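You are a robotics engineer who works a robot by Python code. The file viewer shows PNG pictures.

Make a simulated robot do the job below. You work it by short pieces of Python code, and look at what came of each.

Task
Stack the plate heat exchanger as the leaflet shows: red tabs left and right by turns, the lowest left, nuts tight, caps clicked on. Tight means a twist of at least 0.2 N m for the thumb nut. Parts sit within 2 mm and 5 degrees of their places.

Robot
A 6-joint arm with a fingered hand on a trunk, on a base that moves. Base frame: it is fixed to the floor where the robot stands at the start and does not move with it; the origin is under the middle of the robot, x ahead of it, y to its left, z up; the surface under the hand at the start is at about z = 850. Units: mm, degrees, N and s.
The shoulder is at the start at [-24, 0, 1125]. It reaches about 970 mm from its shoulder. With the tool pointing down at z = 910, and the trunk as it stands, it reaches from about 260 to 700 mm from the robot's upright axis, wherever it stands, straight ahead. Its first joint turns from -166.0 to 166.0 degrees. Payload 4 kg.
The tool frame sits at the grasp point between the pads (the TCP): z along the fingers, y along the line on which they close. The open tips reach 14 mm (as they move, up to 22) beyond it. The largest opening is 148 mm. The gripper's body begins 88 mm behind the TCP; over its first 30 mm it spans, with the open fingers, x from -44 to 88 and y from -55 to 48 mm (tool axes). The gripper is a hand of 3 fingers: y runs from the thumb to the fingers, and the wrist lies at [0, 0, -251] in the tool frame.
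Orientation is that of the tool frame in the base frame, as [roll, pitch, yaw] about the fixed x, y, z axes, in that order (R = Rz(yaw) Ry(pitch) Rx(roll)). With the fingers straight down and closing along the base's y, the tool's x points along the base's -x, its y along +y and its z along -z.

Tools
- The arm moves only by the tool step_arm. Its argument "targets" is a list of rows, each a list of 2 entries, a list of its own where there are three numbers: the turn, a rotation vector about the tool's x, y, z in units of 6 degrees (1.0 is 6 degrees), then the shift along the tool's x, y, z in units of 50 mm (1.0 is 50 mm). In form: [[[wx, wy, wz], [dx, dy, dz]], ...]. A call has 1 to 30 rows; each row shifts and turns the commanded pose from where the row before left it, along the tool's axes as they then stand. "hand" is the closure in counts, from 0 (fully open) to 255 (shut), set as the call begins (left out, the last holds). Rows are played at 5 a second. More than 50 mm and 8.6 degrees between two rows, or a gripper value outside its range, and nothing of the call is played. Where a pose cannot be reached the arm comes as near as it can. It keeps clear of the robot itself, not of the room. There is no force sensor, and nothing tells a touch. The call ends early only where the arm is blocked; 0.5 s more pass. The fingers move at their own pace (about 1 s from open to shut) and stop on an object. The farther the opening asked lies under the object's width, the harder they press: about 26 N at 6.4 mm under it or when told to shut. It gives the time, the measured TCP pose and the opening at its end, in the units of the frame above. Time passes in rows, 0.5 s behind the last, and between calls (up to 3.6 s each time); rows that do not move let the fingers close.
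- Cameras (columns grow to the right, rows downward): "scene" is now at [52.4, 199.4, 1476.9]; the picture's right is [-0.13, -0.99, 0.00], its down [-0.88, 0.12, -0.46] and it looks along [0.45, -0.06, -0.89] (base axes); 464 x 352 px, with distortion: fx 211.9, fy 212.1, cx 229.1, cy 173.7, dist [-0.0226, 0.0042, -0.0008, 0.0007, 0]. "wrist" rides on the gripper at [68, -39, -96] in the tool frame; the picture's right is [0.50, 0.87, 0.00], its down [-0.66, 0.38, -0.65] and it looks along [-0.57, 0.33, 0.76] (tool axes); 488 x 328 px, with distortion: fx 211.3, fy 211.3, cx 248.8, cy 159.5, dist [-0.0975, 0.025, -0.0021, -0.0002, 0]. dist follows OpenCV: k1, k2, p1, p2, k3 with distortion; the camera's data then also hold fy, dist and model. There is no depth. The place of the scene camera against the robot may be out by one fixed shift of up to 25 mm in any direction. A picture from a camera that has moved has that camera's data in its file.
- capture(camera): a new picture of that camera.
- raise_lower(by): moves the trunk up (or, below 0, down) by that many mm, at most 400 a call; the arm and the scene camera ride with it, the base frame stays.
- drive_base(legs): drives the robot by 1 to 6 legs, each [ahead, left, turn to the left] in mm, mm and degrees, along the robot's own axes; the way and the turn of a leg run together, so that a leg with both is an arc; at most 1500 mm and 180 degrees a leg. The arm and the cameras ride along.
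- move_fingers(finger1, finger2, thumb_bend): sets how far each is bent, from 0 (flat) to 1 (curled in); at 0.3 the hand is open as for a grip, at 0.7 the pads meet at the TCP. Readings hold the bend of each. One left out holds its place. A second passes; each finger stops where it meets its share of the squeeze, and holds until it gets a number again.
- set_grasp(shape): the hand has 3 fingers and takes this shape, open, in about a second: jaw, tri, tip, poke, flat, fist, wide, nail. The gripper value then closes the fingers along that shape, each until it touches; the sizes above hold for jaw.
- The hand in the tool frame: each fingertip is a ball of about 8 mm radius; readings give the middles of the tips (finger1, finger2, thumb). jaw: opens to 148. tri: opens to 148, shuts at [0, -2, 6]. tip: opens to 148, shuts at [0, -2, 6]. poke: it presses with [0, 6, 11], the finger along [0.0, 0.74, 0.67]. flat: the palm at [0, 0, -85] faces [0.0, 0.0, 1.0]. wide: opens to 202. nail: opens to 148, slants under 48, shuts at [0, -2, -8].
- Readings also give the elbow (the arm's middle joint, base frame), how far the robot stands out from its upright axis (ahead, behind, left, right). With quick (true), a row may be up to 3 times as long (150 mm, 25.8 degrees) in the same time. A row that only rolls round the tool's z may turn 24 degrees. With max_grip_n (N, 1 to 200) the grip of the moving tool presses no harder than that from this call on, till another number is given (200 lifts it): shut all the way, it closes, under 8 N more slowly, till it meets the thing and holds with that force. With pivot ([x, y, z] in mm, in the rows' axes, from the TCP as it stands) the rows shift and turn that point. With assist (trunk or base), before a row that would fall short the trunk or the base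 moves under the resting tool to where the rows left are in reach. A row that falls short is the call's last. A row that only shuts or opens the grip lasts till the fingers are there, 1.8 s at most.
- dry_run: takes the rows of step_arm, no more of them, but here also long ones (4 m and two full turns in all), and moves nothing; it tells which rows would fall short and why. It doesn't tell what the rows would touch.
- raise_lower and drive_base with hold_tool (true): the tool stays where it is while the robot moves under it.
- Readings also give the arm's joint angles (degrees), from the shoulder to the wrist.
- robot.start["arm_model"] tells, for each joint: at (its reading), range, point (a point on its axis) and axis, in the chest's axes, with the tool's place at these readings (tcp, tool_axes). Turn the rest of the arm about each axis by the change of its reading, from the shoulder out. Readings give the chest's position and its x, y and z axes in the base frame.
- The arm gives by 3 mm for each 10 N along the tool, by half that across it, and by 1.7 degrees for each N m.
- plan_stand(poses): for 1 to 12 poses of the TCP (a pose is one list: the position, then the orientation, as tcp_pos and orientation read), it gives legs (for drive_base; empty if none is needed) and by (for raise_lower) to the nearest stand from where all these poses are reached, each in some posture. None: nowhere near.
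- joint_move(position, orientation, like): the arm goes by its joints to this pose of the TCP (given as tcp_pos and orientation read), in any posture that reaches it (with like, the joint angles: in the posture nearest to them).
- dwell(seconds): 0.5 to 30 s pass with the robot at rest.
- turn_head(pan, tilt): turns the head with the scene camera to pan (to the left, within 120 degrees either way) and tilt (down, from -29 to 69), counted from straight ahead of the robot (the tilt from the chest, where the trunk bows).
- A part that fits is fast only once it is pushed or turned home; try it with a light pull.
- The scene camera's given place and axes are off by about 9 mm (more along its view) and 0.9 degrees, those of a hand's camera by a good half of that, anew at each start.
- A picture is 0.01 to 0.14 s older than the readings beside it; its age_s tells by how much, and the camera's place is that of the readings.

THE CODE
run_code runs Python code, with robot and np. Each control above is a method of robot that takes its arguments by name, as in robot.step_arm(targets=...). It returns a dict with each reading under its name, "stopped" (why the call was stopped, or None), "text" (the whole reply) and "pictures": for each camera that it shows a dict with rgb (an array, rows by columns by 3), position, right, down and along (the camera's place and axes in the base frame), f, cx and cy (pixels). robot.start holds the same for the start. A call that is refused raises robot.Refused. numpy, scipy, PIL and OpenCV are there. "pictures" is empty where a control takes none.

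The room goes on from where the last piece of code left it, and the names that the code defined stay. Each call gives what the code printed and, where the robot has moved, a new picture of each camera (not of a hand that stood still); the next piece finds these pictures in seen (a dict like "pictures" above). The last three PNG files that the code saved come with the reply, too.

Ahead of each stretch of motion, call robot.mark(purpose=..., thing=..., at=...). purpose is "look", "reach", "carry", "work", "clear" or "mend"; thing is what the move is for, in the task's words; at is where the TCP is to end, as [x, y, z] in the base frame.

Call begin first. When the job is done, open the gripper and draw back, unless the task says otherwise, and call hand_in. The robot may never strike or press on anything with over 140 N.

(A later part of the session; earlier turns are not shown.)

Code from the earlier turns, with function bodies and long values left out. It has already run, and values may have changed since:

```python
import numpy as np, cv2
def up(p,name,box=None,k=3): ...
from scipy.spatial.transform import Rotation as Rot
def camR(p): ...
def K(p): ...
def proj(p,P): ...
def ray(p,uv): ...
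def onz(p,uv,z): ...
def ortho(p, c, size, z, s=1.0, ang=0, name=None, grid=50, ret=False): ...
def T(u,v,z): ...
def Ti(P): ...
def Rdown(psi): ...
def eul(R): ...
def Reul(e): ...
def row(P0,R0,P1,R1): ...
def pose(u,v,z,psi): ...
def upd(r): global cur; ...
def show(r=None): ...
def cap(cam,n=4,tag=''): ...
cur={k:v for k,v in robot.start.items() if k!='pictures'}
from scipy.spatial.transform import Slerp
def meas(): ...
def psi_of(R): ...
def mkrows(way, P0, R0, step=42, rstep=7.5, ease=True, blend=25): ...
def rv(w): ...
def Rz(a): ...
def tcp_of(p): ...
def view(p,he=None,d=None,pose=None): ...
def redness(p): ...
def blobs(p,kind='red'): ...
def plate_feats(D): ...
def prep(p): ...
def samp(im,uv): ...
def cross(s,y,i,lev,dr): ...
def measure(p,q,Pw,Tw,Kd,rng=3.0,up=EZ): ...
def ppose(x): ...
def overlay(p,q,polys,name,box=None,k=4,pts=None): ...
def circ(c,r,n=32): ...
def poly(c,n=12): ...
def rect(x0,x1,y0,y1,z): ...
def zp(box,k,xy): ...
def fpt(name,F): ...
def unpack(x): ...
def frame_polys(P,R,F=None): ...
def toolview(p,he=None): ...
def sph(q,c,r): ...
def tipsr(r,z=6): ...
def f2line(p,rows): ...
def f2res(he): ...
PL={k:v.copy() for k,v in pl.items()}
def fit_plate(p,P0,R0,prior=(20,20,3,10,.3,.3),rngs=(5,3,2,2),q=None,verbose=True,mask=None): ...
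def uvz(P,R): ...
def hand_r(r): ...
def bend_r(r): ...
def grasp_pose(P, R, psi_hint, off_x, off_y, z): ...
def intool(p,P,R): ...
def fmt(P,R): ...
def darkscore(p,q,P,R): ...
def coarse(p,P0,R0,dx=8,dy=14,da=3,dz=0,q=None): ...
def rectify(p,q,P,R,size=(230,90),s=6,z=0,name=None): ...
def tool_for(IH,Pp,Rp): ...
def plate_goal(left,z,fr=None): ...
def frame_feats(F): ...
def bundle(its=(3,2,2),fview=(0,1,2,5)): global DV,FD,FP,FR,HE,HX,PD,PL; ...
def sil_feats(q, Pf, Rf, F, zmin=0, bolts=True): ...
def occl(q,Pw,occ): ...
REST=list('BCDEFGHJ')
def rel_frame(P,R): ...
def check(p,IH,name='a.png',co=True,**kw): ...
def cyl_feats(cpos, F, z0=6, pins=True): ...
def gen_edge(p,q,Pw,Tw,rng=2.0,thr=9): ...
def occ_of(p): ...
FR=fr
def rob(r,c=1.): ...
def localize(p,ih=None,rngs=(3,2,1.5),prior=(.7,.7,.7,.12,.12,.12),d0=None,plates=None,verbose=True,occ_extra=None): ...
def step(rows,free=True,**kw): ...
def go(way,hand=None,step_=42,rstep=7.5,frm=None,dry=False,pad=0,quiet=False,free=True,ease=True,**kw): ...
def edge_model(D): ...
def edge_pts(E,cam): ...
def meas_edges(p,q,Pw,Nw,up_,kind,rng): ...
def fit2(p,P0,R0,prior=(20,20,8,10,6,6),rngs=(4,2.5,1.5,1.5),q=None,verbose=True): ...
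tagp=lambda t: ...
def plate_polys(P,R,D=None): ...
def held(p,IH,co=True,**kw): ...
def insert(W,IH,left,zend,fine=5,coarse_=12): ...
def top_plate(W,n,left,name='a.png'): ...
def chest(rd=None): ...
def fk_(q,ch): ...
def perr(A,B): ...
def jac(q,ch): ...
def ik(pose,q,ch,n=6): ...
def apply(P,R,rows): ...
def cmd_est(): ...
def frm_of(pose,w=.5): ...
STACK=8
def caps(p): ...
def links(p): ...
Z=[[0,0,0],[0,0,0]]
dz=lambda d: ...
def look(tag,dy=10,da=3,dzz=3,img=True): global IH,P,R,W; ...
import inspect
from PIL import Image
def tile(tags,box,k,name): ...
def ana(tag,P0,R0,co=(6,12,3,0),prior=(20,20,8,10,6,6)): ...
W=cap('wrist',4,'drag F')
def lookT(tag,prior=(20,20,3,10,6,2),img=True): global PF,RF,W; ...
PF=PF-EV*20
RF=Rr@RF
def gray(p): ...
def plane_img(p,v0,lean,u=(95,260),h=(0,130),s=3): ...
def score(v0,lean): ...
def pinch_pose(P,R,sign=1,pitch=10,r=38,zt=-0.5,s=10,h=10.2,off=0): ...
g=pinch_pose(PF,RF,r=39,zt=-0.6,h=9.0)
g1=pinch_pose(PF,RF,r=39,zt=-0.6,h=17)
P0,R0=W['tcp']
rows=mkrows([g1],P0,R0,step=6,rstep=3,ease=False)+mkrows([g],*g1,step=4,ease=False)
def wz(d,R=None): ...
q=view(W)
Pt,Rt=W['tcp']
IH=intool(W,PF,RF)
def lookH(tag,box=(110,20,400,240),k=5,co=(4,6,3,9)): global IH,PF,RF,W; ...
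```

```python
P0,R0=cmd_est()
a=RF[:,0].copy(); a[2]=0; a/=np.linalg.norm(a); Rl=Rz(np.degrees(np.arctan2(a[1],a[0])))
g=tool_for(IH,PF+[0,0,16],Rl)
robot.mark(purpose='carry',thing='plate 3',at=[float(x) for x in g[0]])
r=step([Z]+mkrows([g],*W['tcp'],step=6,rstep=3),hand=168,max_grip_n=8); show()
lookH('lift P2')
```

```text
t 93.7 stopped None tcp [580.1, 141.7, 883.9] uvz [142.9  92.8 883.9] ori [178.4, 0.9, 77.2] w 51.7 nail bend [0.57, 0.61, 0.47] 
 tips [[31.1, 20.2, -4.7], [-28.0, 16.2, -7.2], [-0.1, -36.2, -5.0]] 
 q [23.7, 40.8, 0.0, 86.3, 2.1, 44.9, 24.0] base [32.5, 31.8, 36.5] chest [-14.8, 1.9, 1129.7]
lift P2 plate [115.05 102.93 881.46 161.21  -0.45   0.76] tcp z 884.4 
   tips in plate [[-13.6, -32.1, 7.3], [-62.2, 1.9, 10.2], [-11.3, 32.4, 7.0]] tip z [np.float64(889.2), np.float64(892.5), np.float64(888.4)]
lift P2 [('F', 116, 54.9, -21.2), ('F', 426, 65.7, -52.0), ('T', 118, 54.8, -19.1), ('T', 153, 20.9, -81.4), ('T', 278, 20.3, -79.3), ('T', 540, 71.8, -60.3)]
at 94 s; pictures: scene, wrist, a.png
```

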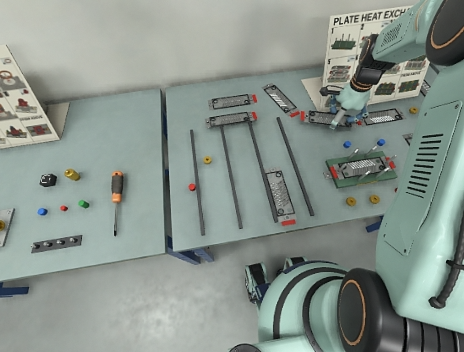

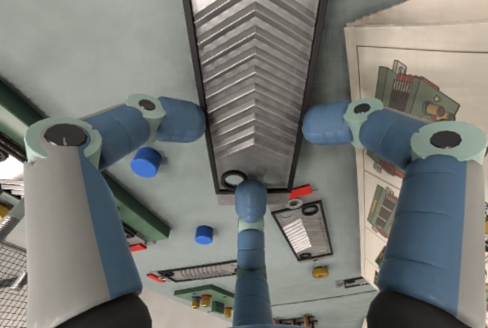

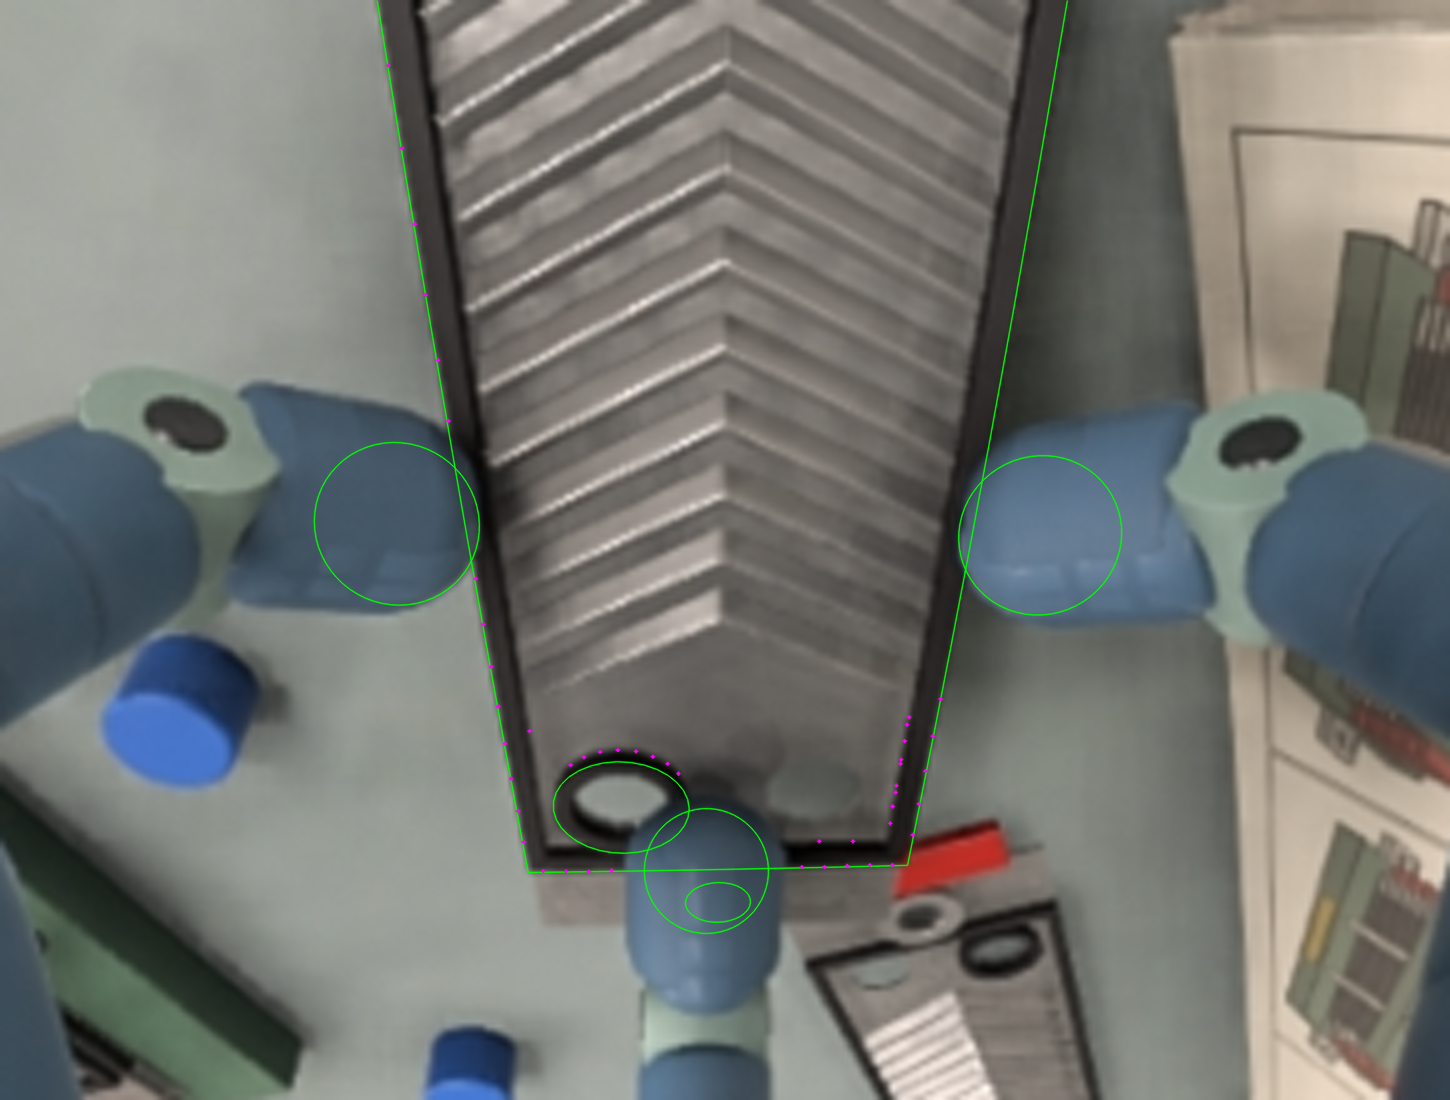

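```python
def carry_way(W,IH,left,zt=66,zc=90):
    Pt,Rt=W['tcp']; P,R=Pt+Rt@IH[0],Rt@IH[1]; Pg,Rg=plate_goal(left,zt); sl=Slerp([0,1],Rot.from_matrix([R,Rg])); way=[]
    D=np.linalg.norm((Pg-P)[:2]); zc_=ppose(FR)[0][2]+zc
    f1=min(.3,45/D); f2=1-min(.15,22/D)
    for f,z,fr in [(f1*.3,P[2]+(zc_-P[2])*.55,f1*.2),(f1,zc_,f1),(f2,zc_,1),(1,zc_-9,1),(1,Pg[2],1)]:
        X=P+(Pg-P)*f; X[2]=z; way.append(tool_for(IH,X,sl(fr).as_matrix()))
    return way
way=carry_way(W,IH,True)
robot.mark(purpose='carry',thing='plate 3',at=[float(x) for x in way[-1][0]])
go(way,frm=W['tcp'],dry=True,step=30,rstep=5)
go(way,frm=W['tcp'],step=30,rstep=5)
REST=[k for k in REST if k!='F']
W=cap('wrist',4,'F at tips'); IH=check(W,IH)
```

```text
10 every row is in reach
t 96.2 stopped None tcp [453.0, -6.7, 933.5] uvz [184.9 -98.  933.5] ori [179.2, 0.5, 96.4] w 49.8 nail bend [0.57, 0.62, 0.46] 
 tips [[31.1, 20.2, -4.7], [-25.5, 15.4, -7.5], [0.3, -36.0, -6.3]] 
 q [40.3, 21.4, 0.0, 116.7, 7.9, 35.4, -16.5] base [32.5, 31.8, 36.5] chest [-14.8, 1.9, 1129.7]
 err uvz [ 0.41 -0.56  0.77] rot [-0.05  0.02 -0.03]
fit2 n 55 inl 54 med 0.11 d [-0.59  0.4   1.34  0.3  -0.67 -1.38] sd [0.22 0.05 0.14 0.06 0.27 0.18]
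in hand [ 26.6  -14.19   1.43 -31.23  -0.89  -0.39] world [ 155.25  -96.87  931.72 -179.39    0.38    0.49]
loc d [ 0.22 -0.28 -0.57  0.13 -0.04  0.03] sd [0.15 0.14 0.41 0.09 0.09 0.08] {'G': (26, 0.1), 'cyl': (15, 0.22), 'H': (57, 0.18)}
plate in frame [ 1.02 -0.41 67.01] holes off L [ 1.02 -0.65 66.42] R [ 1.01 -0.17 67.59] roll 0.27
at 96 s; pictures: scene, wrist, a.png
```

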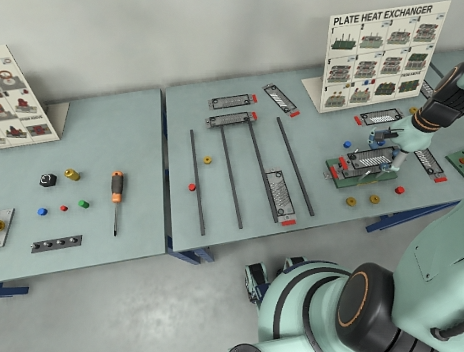

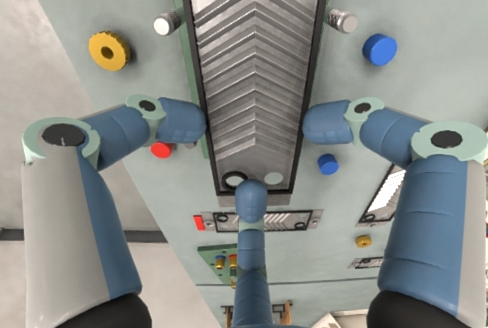

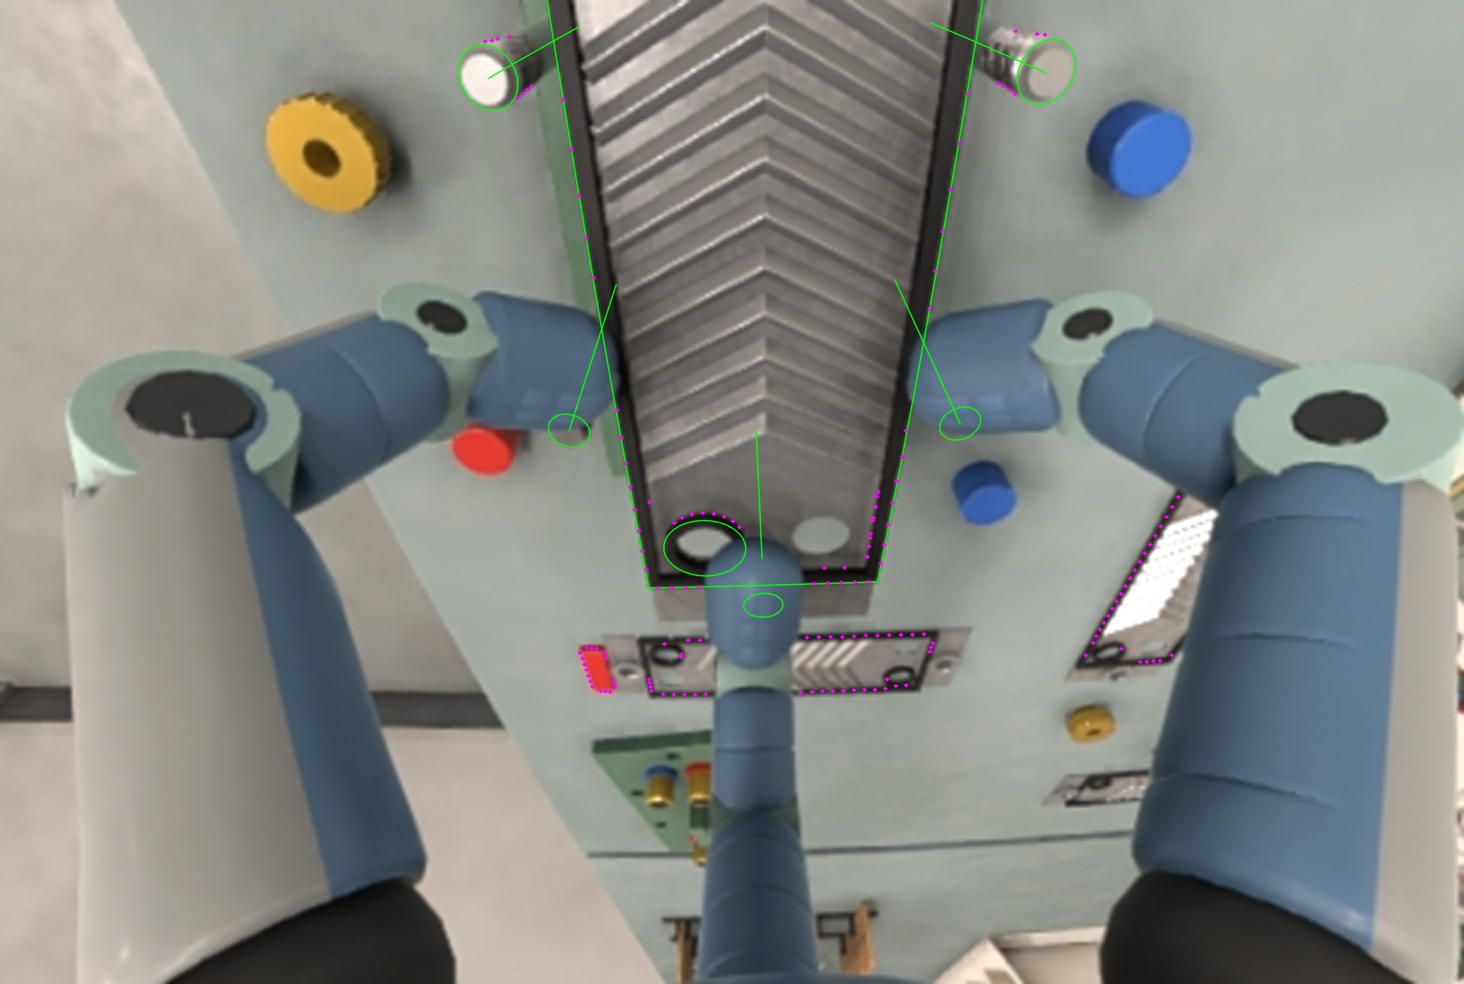

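```python
def insertP(W,IH,left,zend=46.5):
    a=tool_for(IH,*plate_goal(left,59)); c=tool_for(IH,*plate_goal(left,zend)); P0,R0=W['loc']
    robot.mark(purpose='carry',thing='plate %d'%(STACK//4+1),at=[float(x) for x in c[0]])
    r=step(mkrows([a],P0,R0,step=7,rstep=1.5,ease=False)+mkrows([c],*a,step=4.5,ease=False)); show(); return c
insertP(W,IH,True)
W=cap('wrist',4,'F on pins'); IH=check(W,IH)
```

```text
t 97.7 stopped None tcp [452.3, -5.0, 913.8] uvz [183.2 -97.6 913.8] ori [179.3, 0.2, 96.3] w 49.3 nail bend [0.57, 0.62, 0.47] 
 tips [[31.1, 20.2, -4.7], [-25.0, 15.1, -8.2], [0.1, -35.9, -5.1]] 
 q [40.1, 23.8, 0.0, 117.1, 9.1, 32.9, -17.4] base [32.5, 31.8, 36.5] chest [-14.9, 1.8, 1129.7]
fit2 n 48 inl 48 med 0.07 d [-0.34  0.06 -0.08 -0.    0.17  0.27] sd [0.21 0.05 0.14 0.06 0.25 0.17]
in hand [ 26.47 -14.05   2.13 -31.01  -0.47   1.19] world [ 153.57  -96.96  911.02 -179.73   -0.03    1.73]
loc d [ 0.28 -0.33 -0.53  0.16 -0.08  0.08] sd [0.07 0.07 0.33 0.08 0.09 0.07] {'fr': (8, 0.24), 'G': (21, 0.13), 'cyl': (38, 0.25), 'H': (43, 0.2)}
plate in frame [-0.6  -0.49 46.36] holes off L [-0.56 -0.3  44.04] R [-0.63 -0.67 48.69] roll -0.19
at 98 s; pictures: scene, wrist, a.png
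```

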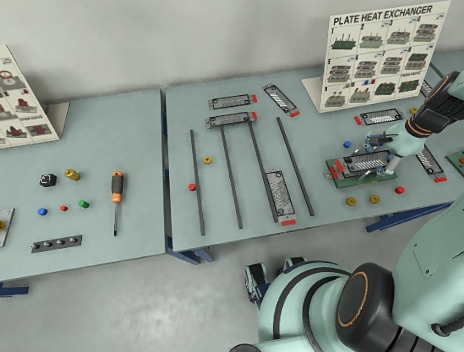

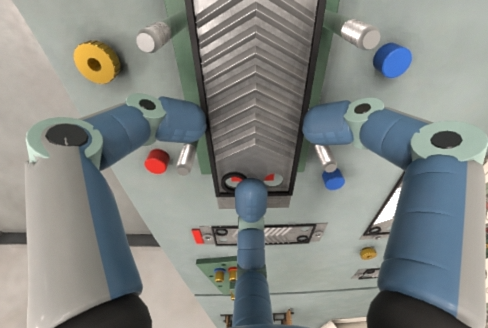

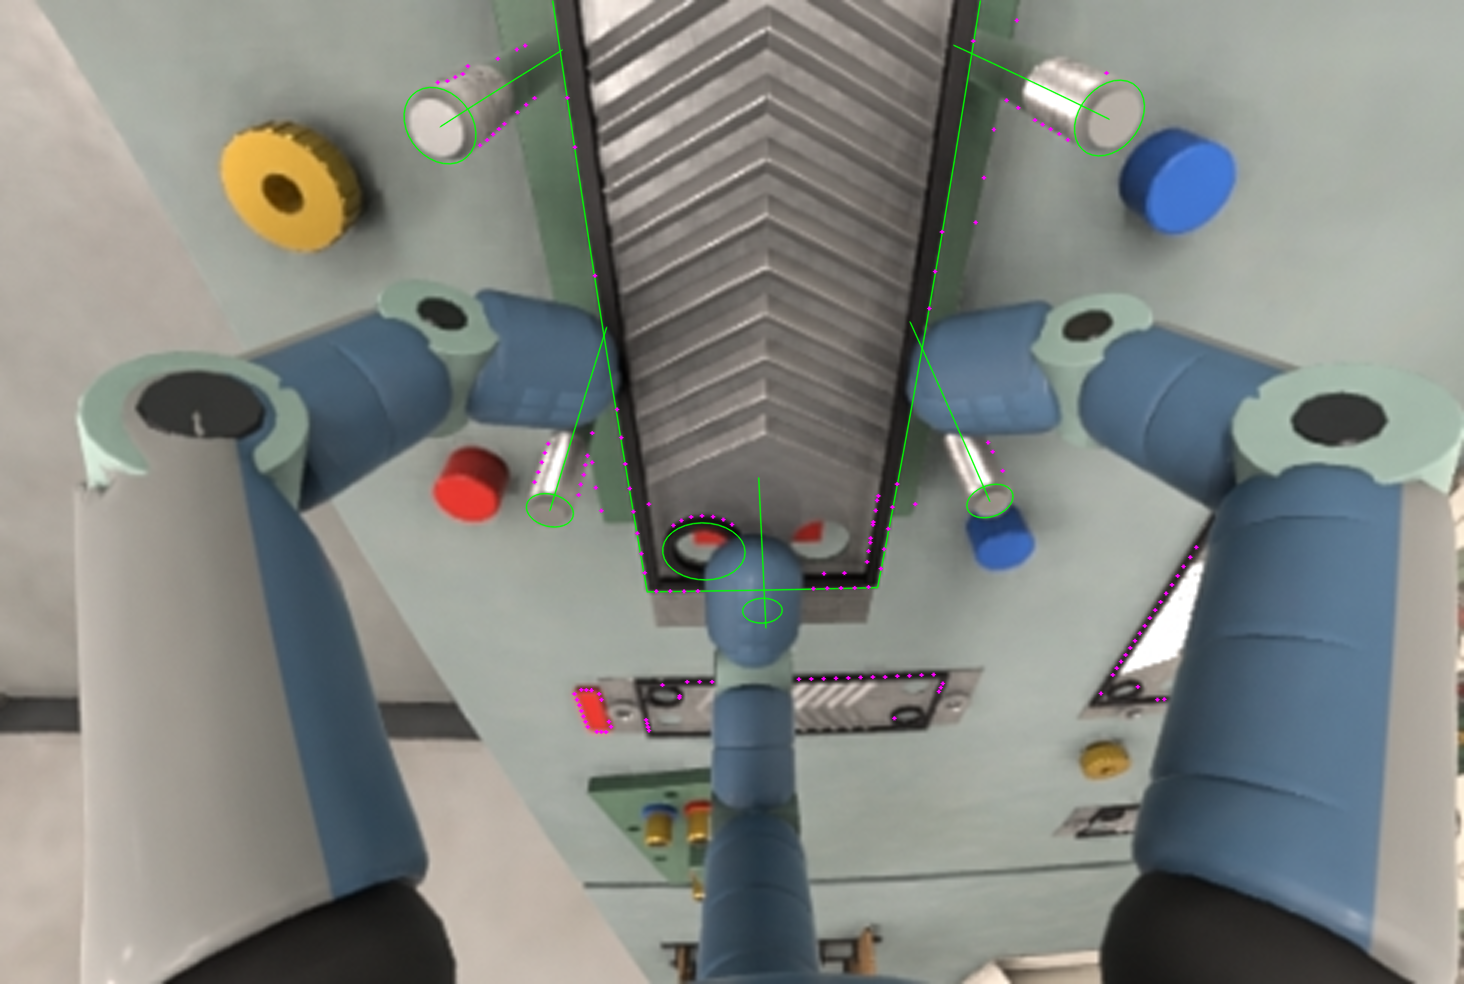

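```python
robot.mark(purpose='clear',thing='plate 3',at=cur['tcp_pos'])
r=upd(robot.move_fingers(finger1=0.5,thumb_bend=0.5)); show()
W=cap('wrist',4,'F released')
Image.fromarray(W['rgb']).resize((488*3,328*3),Image.BICUBIC).save('a.png')
```

```text
t 99.0 stopped None tcp [451.9, -5.0, 913.9] uvz [182.9 -97.9 913.9] ori [179.3, 0.2, 96.3] w 45.5 fingers bend [0.56, 0.61, 0.5] 
 tips [[32.3, 18.4, -1.4], [-26.9, 15.7, -7.5], [-0.1, -33.3, -2.9]] 
 q [40.1, 23.8, 0.0, 117.2, 9.1, 32.9, -17.5] base [32.5, 31.8, 36.5] chest [-14.9, 1.8, 1129.7]
at 99 s; pictures: scene, wrist, a.png
```

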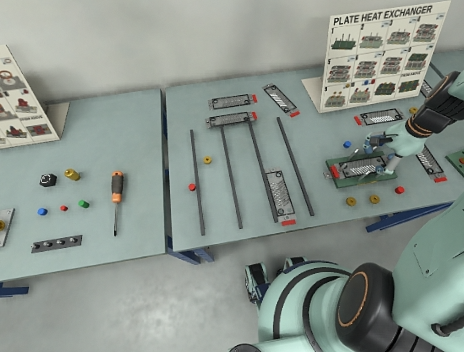

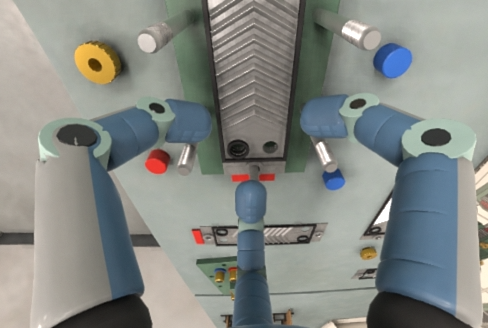

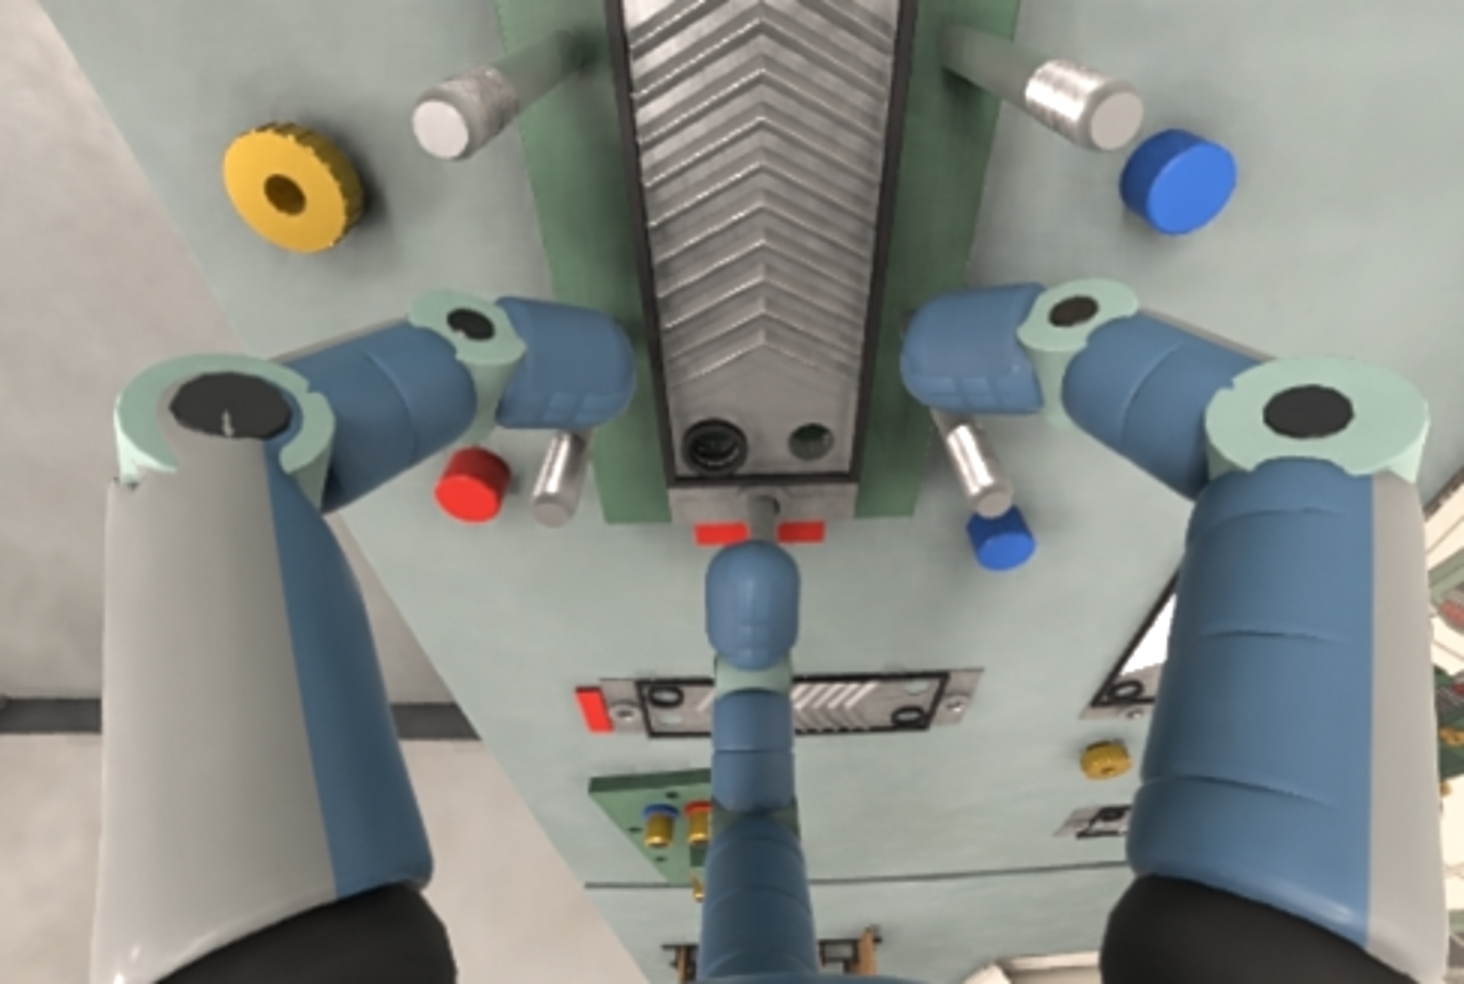

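```python
STACK=12
localize(W); top_plate(W,3,True)
print(PL)
S=cap('scene',4,'after F'); Image.fromarray(S['rgb']).crop((180,60,464,260)).resize((284*5,200*5),Image.BICUBIC).save('b.png')
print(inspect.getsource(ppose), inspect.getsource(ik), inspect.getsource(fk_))
```

```text
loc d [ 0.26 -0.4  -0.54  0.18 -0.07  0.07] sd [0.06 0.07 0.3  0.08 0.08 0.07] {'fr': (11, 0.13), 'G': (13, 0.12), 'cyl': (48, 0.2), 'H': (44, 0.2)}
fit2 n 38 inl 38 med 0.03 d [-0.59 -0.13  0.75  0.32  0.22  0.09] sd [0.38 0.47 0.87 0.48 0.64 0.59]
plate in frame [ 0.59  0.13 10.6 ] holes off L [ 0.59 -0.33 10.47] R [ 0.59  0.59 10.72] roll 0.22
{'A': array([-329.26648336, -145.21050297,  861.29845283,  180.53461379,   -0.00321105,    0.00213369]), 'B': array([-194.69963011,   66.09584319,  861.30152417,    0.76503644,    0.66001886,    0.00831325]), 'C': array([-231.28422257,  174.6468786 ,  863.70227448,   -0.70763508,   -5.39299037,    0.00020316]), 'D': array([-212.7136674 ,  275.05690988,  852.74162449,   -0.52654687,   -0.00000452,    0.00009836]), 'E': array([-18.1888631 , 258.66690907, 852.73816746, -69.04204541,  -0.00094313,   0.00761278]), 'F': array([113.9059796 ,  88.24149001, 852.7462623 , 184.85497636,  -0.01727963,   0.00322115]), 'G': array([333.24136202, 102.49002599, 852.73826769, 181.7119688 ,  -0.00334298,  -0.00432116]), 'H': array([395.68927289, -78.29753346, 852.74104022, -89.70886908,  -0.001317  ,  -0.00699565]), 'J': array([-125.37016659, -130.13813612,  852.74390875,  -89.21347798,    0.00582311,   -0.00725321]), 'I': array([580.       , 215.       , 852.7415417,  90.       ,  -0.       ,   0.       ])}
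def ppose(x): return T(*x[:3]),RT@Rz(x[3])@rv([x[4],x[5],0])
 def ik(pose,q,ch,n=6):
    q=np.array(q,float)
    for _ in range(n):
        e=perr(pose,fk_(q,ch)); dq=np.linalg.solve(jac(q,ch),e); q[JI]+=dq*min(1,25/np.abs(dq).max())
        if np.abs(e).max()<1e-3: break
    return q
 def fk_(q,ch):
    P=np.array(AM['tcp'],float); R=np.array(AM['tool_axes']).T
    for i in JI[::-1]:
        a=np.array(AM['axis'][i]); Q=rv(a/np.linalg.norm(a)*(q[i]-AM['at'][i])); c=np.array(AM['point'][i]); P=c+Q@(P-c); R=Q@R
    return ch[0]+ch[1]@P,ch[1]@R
at 99 s; pictures: a.png, b.png
```

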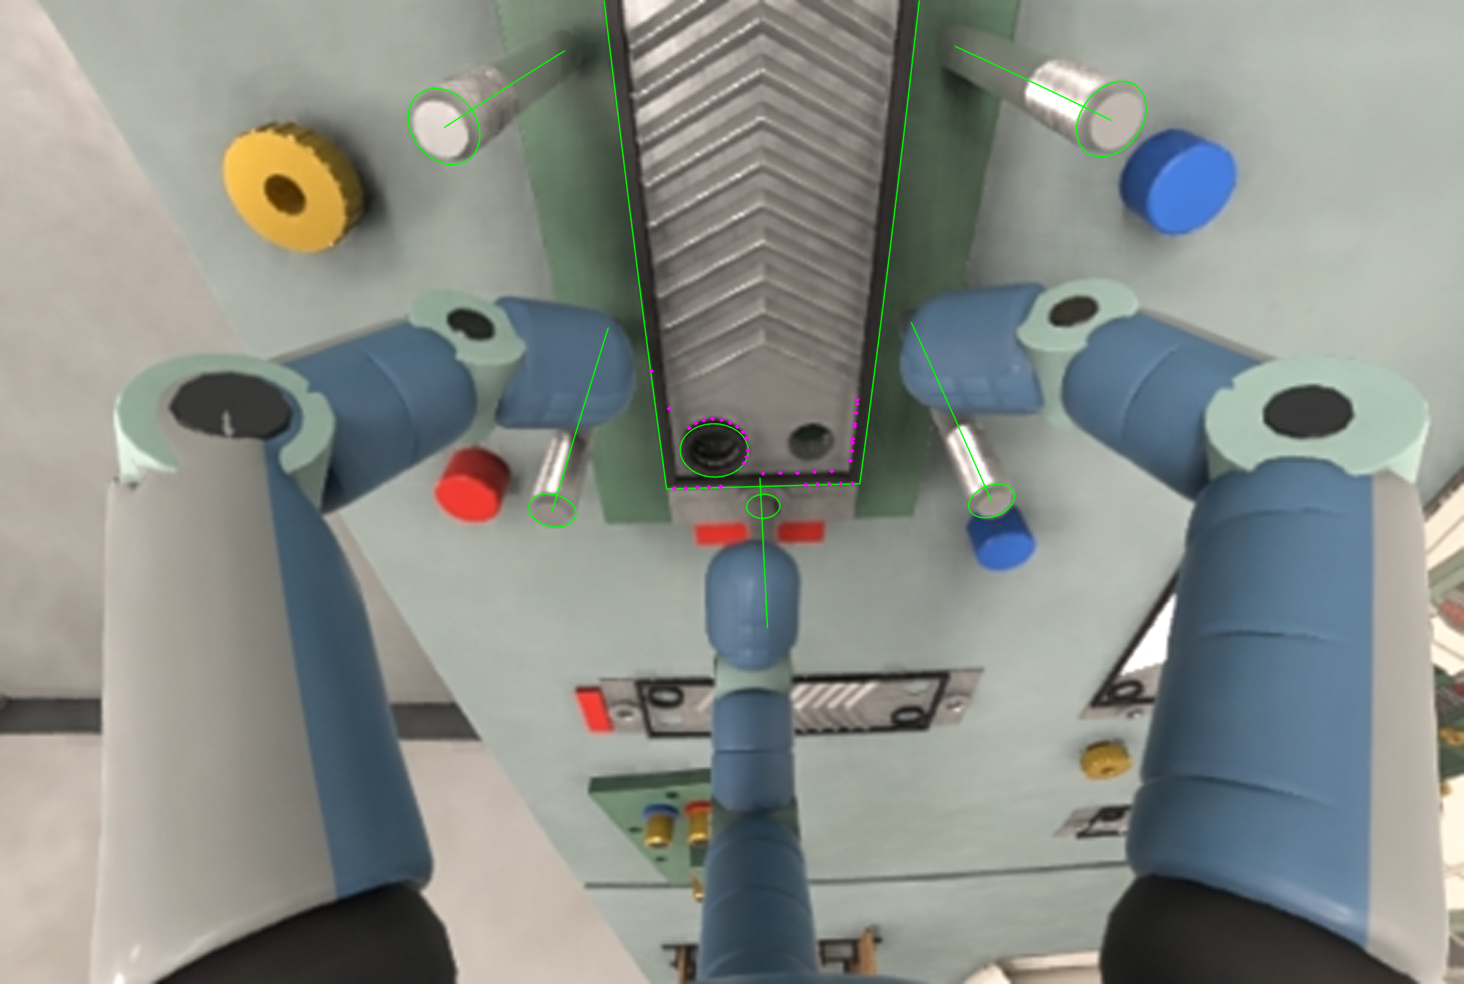

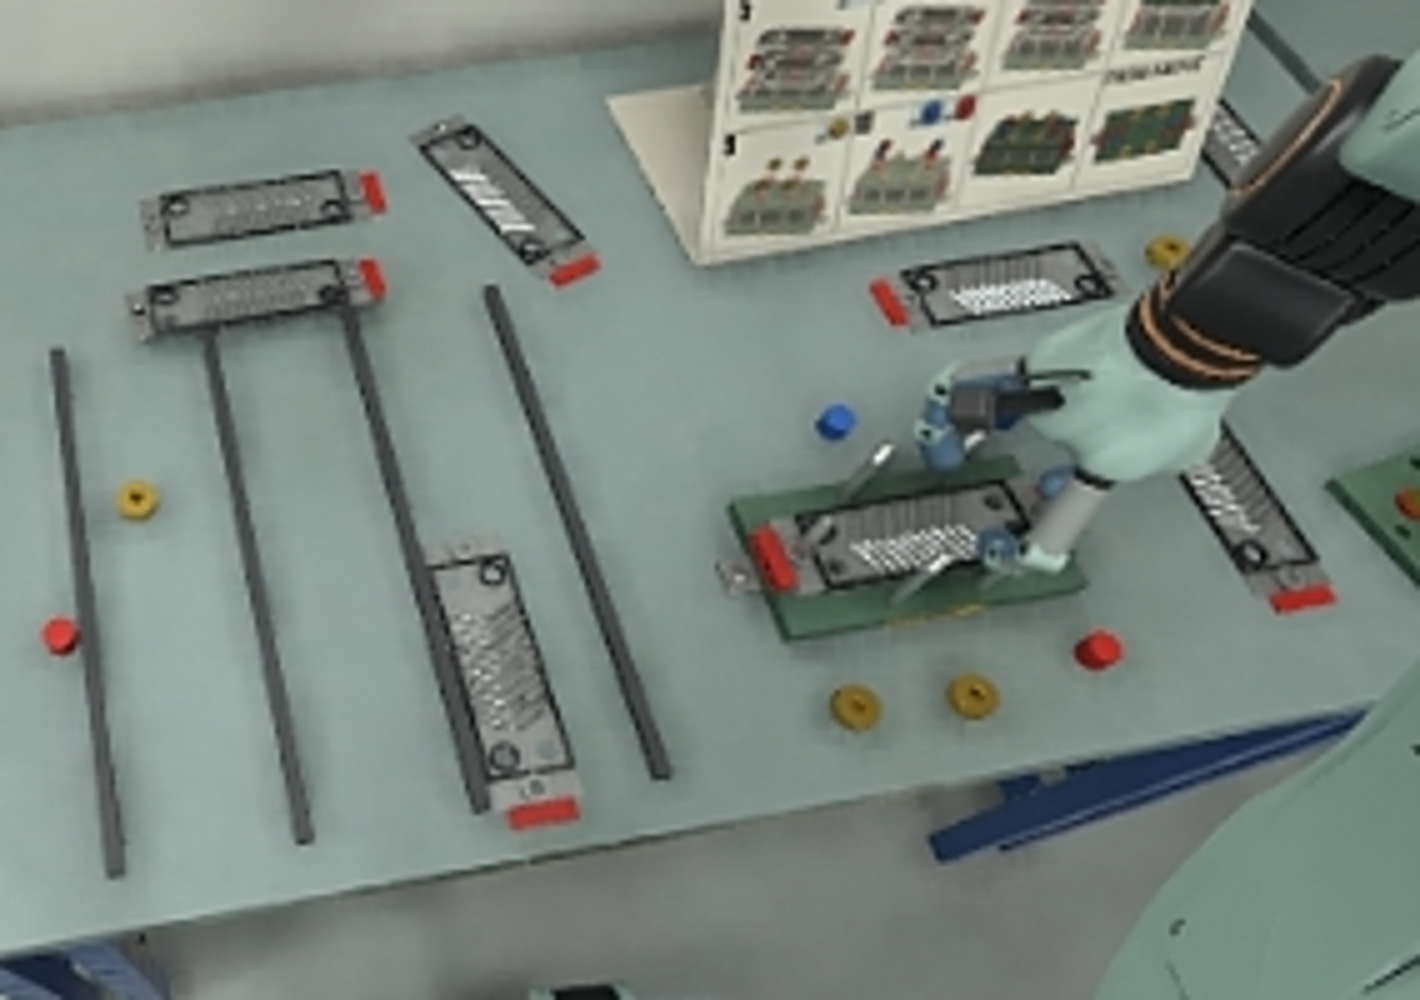

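```python
PAIR={'T1':-30,'T2':210,'12':90}
def pinch_pose(P,R,pair='T1',pitch=10,r=39,zt=-0.6,s=10,h=9.0,off=0,sign=1):
    at=np.array([np.cos(np.radians(PAIR[pair])),np.sin(np.radians(PAIR[pair])),0]); M=np.c_[at,np.cross([0,0,1],at),[0,0,1]]
    a=sign*R[:,0]; z=-R[:,2]; b=np.cross(z,a); t=np.radians(pitch)
    Rt=np.c_[a*np.cos(t)+z*np.sin(t),b,z*np.cos(t)-a*np.sin(t)]@M.T
    m=P-s*a+off*R[:,1]+(h-2.15)*R[:,2]
    return m-Rt@(.5*r*at+[0,0,zt]),Rt
def leave_way(g,P0,R0,ztop=962,zapp=35):
    sl=Slerp([0,1],Rot.from_matrix([R0,g[1]])); D=np.linalg.norm((g[0]-P0)[:2]); way=[]
    fa=min(.55,130/D)
    for f,z,fr in [(0,ztop-12,0),(min(.2,25/D),ztop,.08),(fa,ztop,fa*.9),(1-min(.15,20/D),g[0][2]+zapp*.7,1),(1,g[0][2],1)]:
        X=P0+(g[0]-P0)*f; X[2]=z; way.append((X,sl(fr).as_matrix()))
    return way
Pc,Rc=ppose([-231.3,180,857.5,-0.7,-9,0])
g=pinch_pose(Pc,Rc,'T2',h=32); print(Ti(g[0]).round(1),eul(g[1]))
way=leave_way(g,*meas()); go(way,dry=True)
for k,pr in (('D','T2'),('E','T1'),('E','T2'),('E','12'),('J','T1'),('J','12')):
    gg=pinch_pose(*ppose(PL[k]),pr,h=6); print(k,pr,end=' '); go([(gg[0]+[0,0,60],gg[1]),gg],dry=True,step=50,rstep=8.5)
```

```text
[-260.5  185.5  889.7] [-177.07373291  -13.10577596  155.17477683]
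15 every row is in reach
D T2 14 every row is in reach
E T1 16 every row is in reach
E T2 11 every row is in reach
E 12 18 every row is in reach
J T1 14 would fall short: row 14 (row 14: joint 3 at its end (1 is at the shoulder); short by 15.0 mm and 0.0 degrees; another posture of the arm reaches the last pose; with assist the robot looks for a place from which the rows are in reach)
J 12 20 would fall short: row 18 (row 18: joint 6 at its end (1 is at the shoulder); short by 7.0 mm and 3.0 degrees; another posture of the arm reaches the last pose; with assist the robot looks for a place from which the rows are in reach)
at 99 s; pictures: scene, wrist
```

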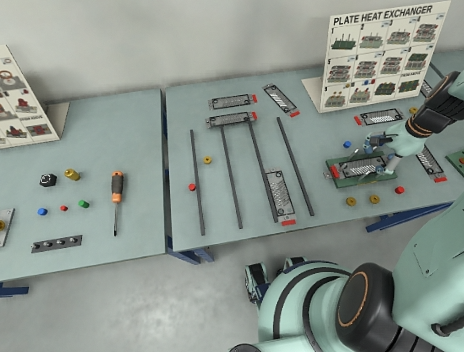

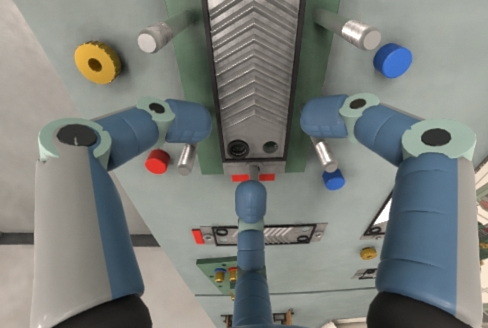

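```python
robot.mark(purpose='reach',thing='plate 4',at=[float(x) for x in g[0]])
go(way,hand=148,max_grip_n=200)
PF,RF=Pc,Rc
W=cap('wrist',4,'pre C'); q=view(W); Pt,Rt=W['tcp']
PF,RF=ana('pre C',PF,RF,co=(6,12,3,6)); links(W)
overlay(W,q,plate_polys(PF,RF)+[sph(q,Pt+Rt@c,8) for c in cur['fingertips']],'a.png',k=3,pts=W['m'])
```

```text
t 102.5 stopped None tcp [412.2, 518.8, 889.8] uvz [-259.3  185.6  889.8] ori [-177.2, -12.7, 155.0] w 61.6 nail bend [0.55, 0.54, 0.47] 
 tips [[33.1, 18.6, 0.3], [-34.3, 19.4, -0.5], [-0.1, -39.2, 1.2]] 
 q [-10.7, 54.6, 0.0, 56.9, 10.5, 68.2, -22.9] base [32.4, 31.8, 36.5] chest [-15.0, 1.7, 1129.7]
 err uvz [1.24 0.16 0.06] rot [-0.06 -0.42 -0.2 ]
pre C plate [-234.24  183.65  858.79    1.25  -10.39   -0.19] tcp z 889.9 
   tips in plate [[-62.4, -2.6, 37.6], [-4.0, 29.9, 29.0], [-7.1, -37.8, 25.5]] tip z [np.float64(896.0), np.float64(881.9), np.float64(890.6)]
pre C [('F', 98, 55.4, -16.6), ('F', 380, 64.1, -49.9), ('T', 113, 50.2, -21.3), ('T', 717, 65.7, -51.2)]
at 102 s; pictures: scene, wrist, a.png
```

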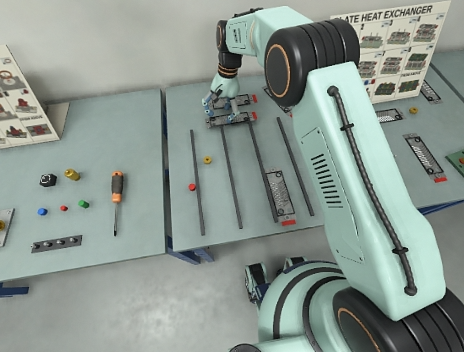

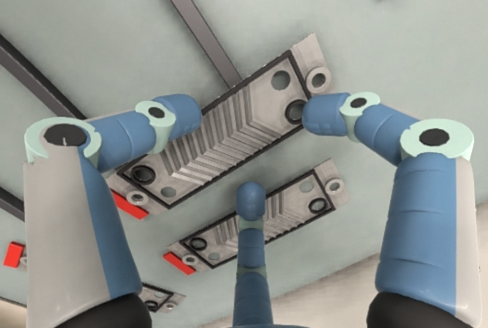

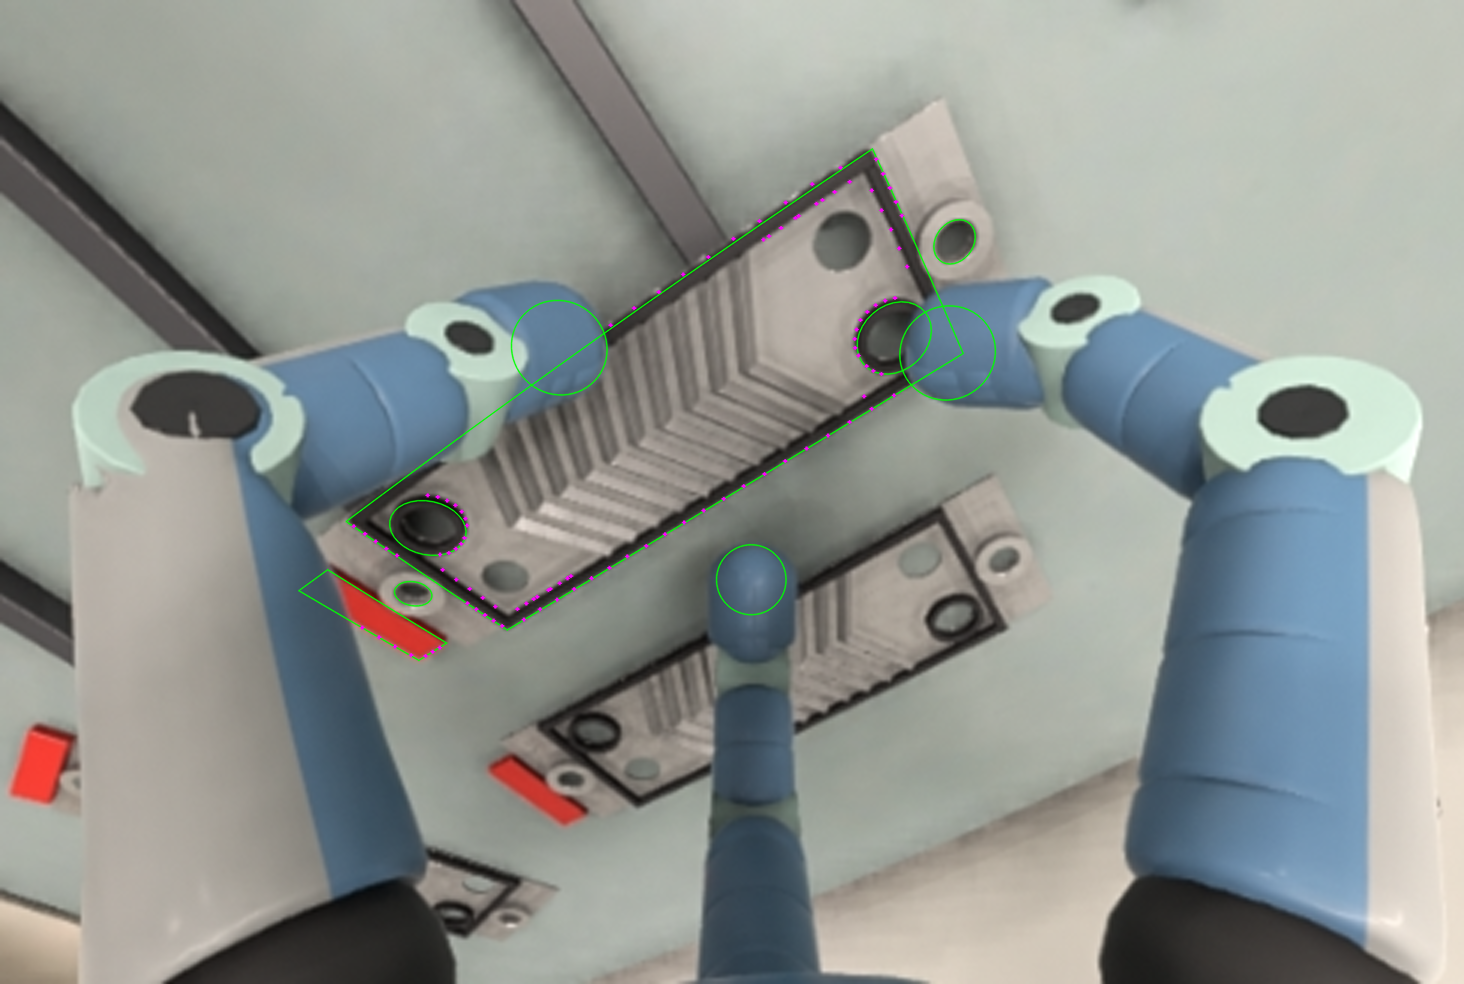

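```python
Rg=RF@rv([1.2,0,0])
g=pinch_pose(PF,Rg,'T2',h=9.2); g1=pinch_pose(PF,Rg,'T2',h=18)
robot.mark(purpose='reach',thing='plate 4',at=[float(x) for x in g[0]])
rows=mkrows([g1],*W['tcp'],step=8,rstep=3,ease=False)+mkrows([g],*g1,step=4.5,ease=False)
r=step(rows,free=False); show()
def lookT(tag,prior=(20,20,3,10,4,2),box=(90,20,400,260),k=4.6,co=(4,6,3,0)):
    global W,PF,RF
    W=cap('wrist',4,tag); q=view(W); PF,RF=ana(tag,PF,RF,co=co,prior=prior); Pt,Rt=W['tcp']; print('cmd z',cmd_est()[0][2].round(1))
    overlay(W,q,plate_polys(PF,RF)+[sph(q,Pt+Rt@c,8) for c in cur['fingertips']],'a.png',box=box,k=k,pts=W['m'])
lookT('touch C'); print(g[0][2])
```

```text
t 103.7 stopped None tcp [409.3, 522.2, 867.9] uvz [-263.8  185.4  867.9] ori [-177.1, -13.2, 157.0] w 61.6 nail bend [0.55, 0.54, 0.47] 
 tips [[33.1, 18.6, 0.3], [-34.3, 19.4, -0.5], [-0.1, -39.2, 1.2]] 
 q [-11.0, 57.1, 0.0, 55.4, 10.8, 67.7, -24.9] base [32.5, 31.8, 36.5] chest [-14.8, 1.9, 1129.7]
touch C plate [-232.75  184.32  857.41    1.19  -10.36   -0.32] tcp z 867.6 
   tips in plate [[-68.4, -0.4, 17.2], [-11.3, 34.2, 8.2], [-11.9, -33.5, 5.1]] tip z [np.float64(874.0), np.float64(859.3), np.float64(868.4)]
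cmd z 868.9
868.4064087622876
at 104 s; pictures: scene, wrist, a.png
```

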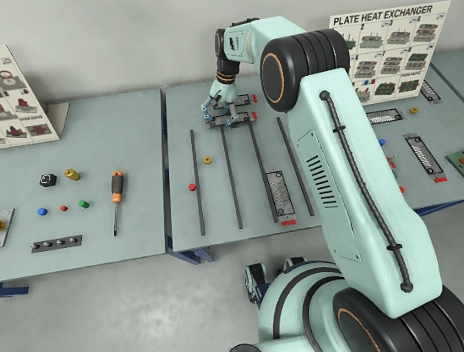

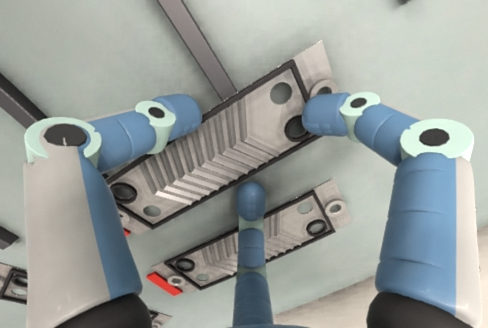

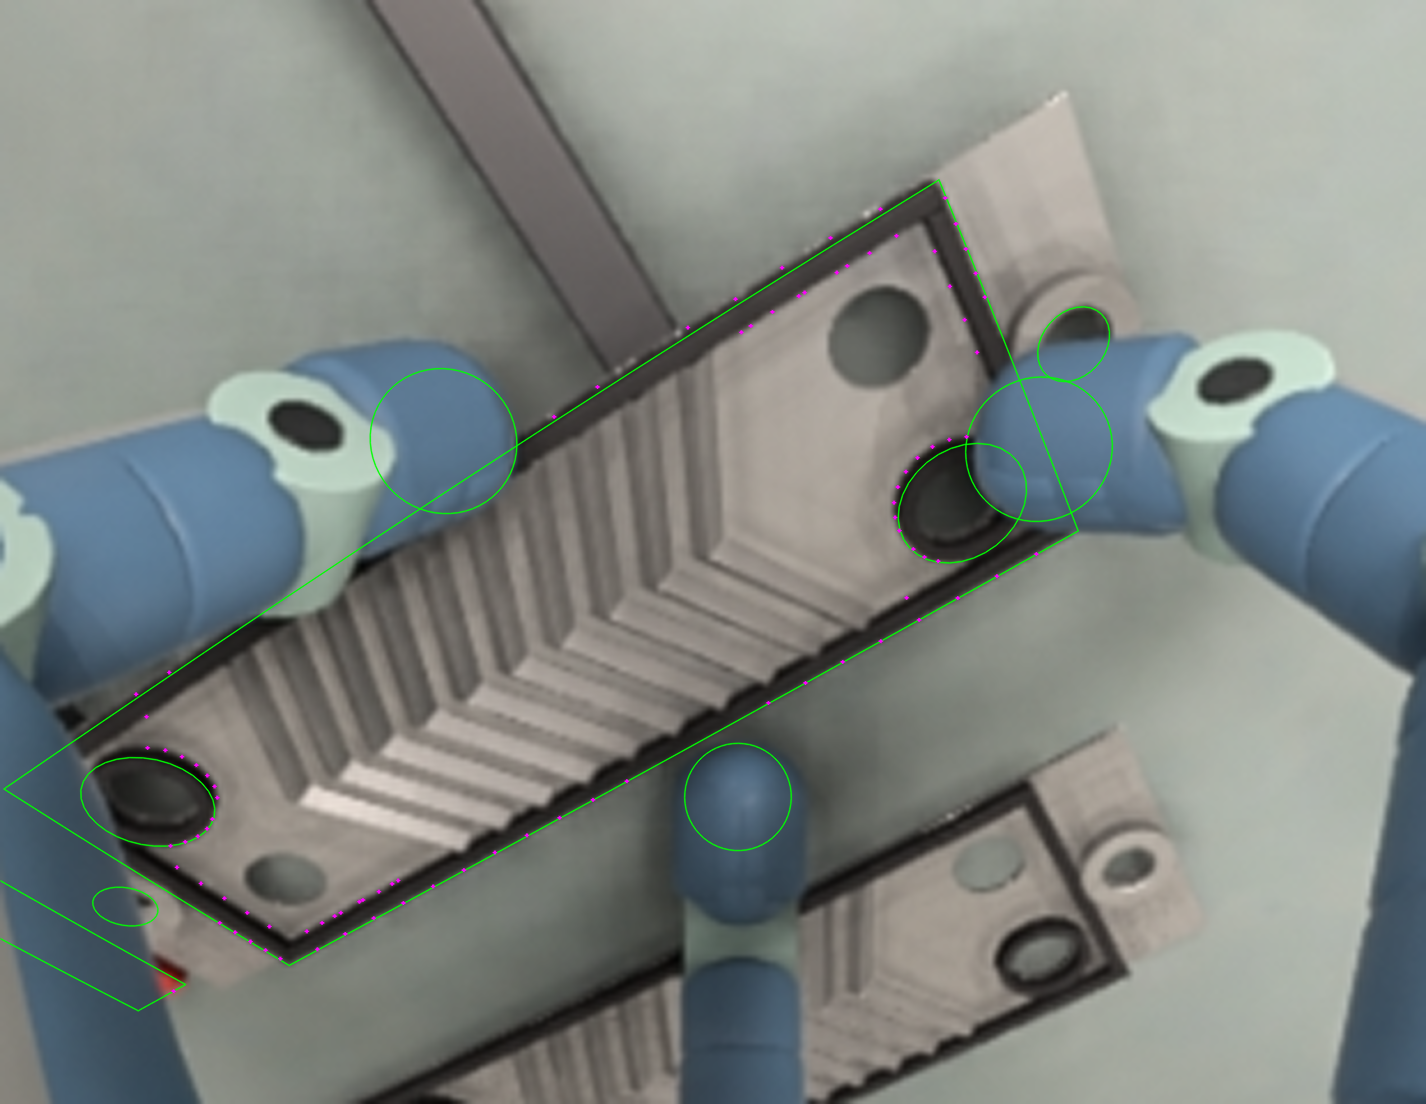

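```python
r=step([wz(-3.3)],free=False,hand=158); show()
lookT('grip C')
```

```text
t 104.4 stopped None tcp [409.0, 521.7, 865.8] uvz [-263.5  184.8  865.8] ori [-177.0, -13.2, 157.1] w 50.4 nail bend [0.67, 0.58, 0.48] 
 tips [[18.1, 11.9, -5.7], [-27.3, 21.0, -1.0], [-0.3, -33.1, -1.8]] 
 q [-11.0, 57.4, 0.0, 55.4, 10.7, 67.6, -24.9] base [32.5, 31.8, 36.5] chest [-14.9, 1.7, 1129.7]
grip C plate [-234.87  184.86  857.51    2.95   -9.6     0.11] tcp z 865.6 
   tips in plate [[-48.7, 2.2, 17.7], [-14.4, 31.8, 7.1], [-12.4, -28.6, 6.8]] tip z [np.float64(874.7), np.float64(859.2), np.float64(869.0)]
cmd z 865.6
at 104 s; pictures: scene, wrist, a.png
```

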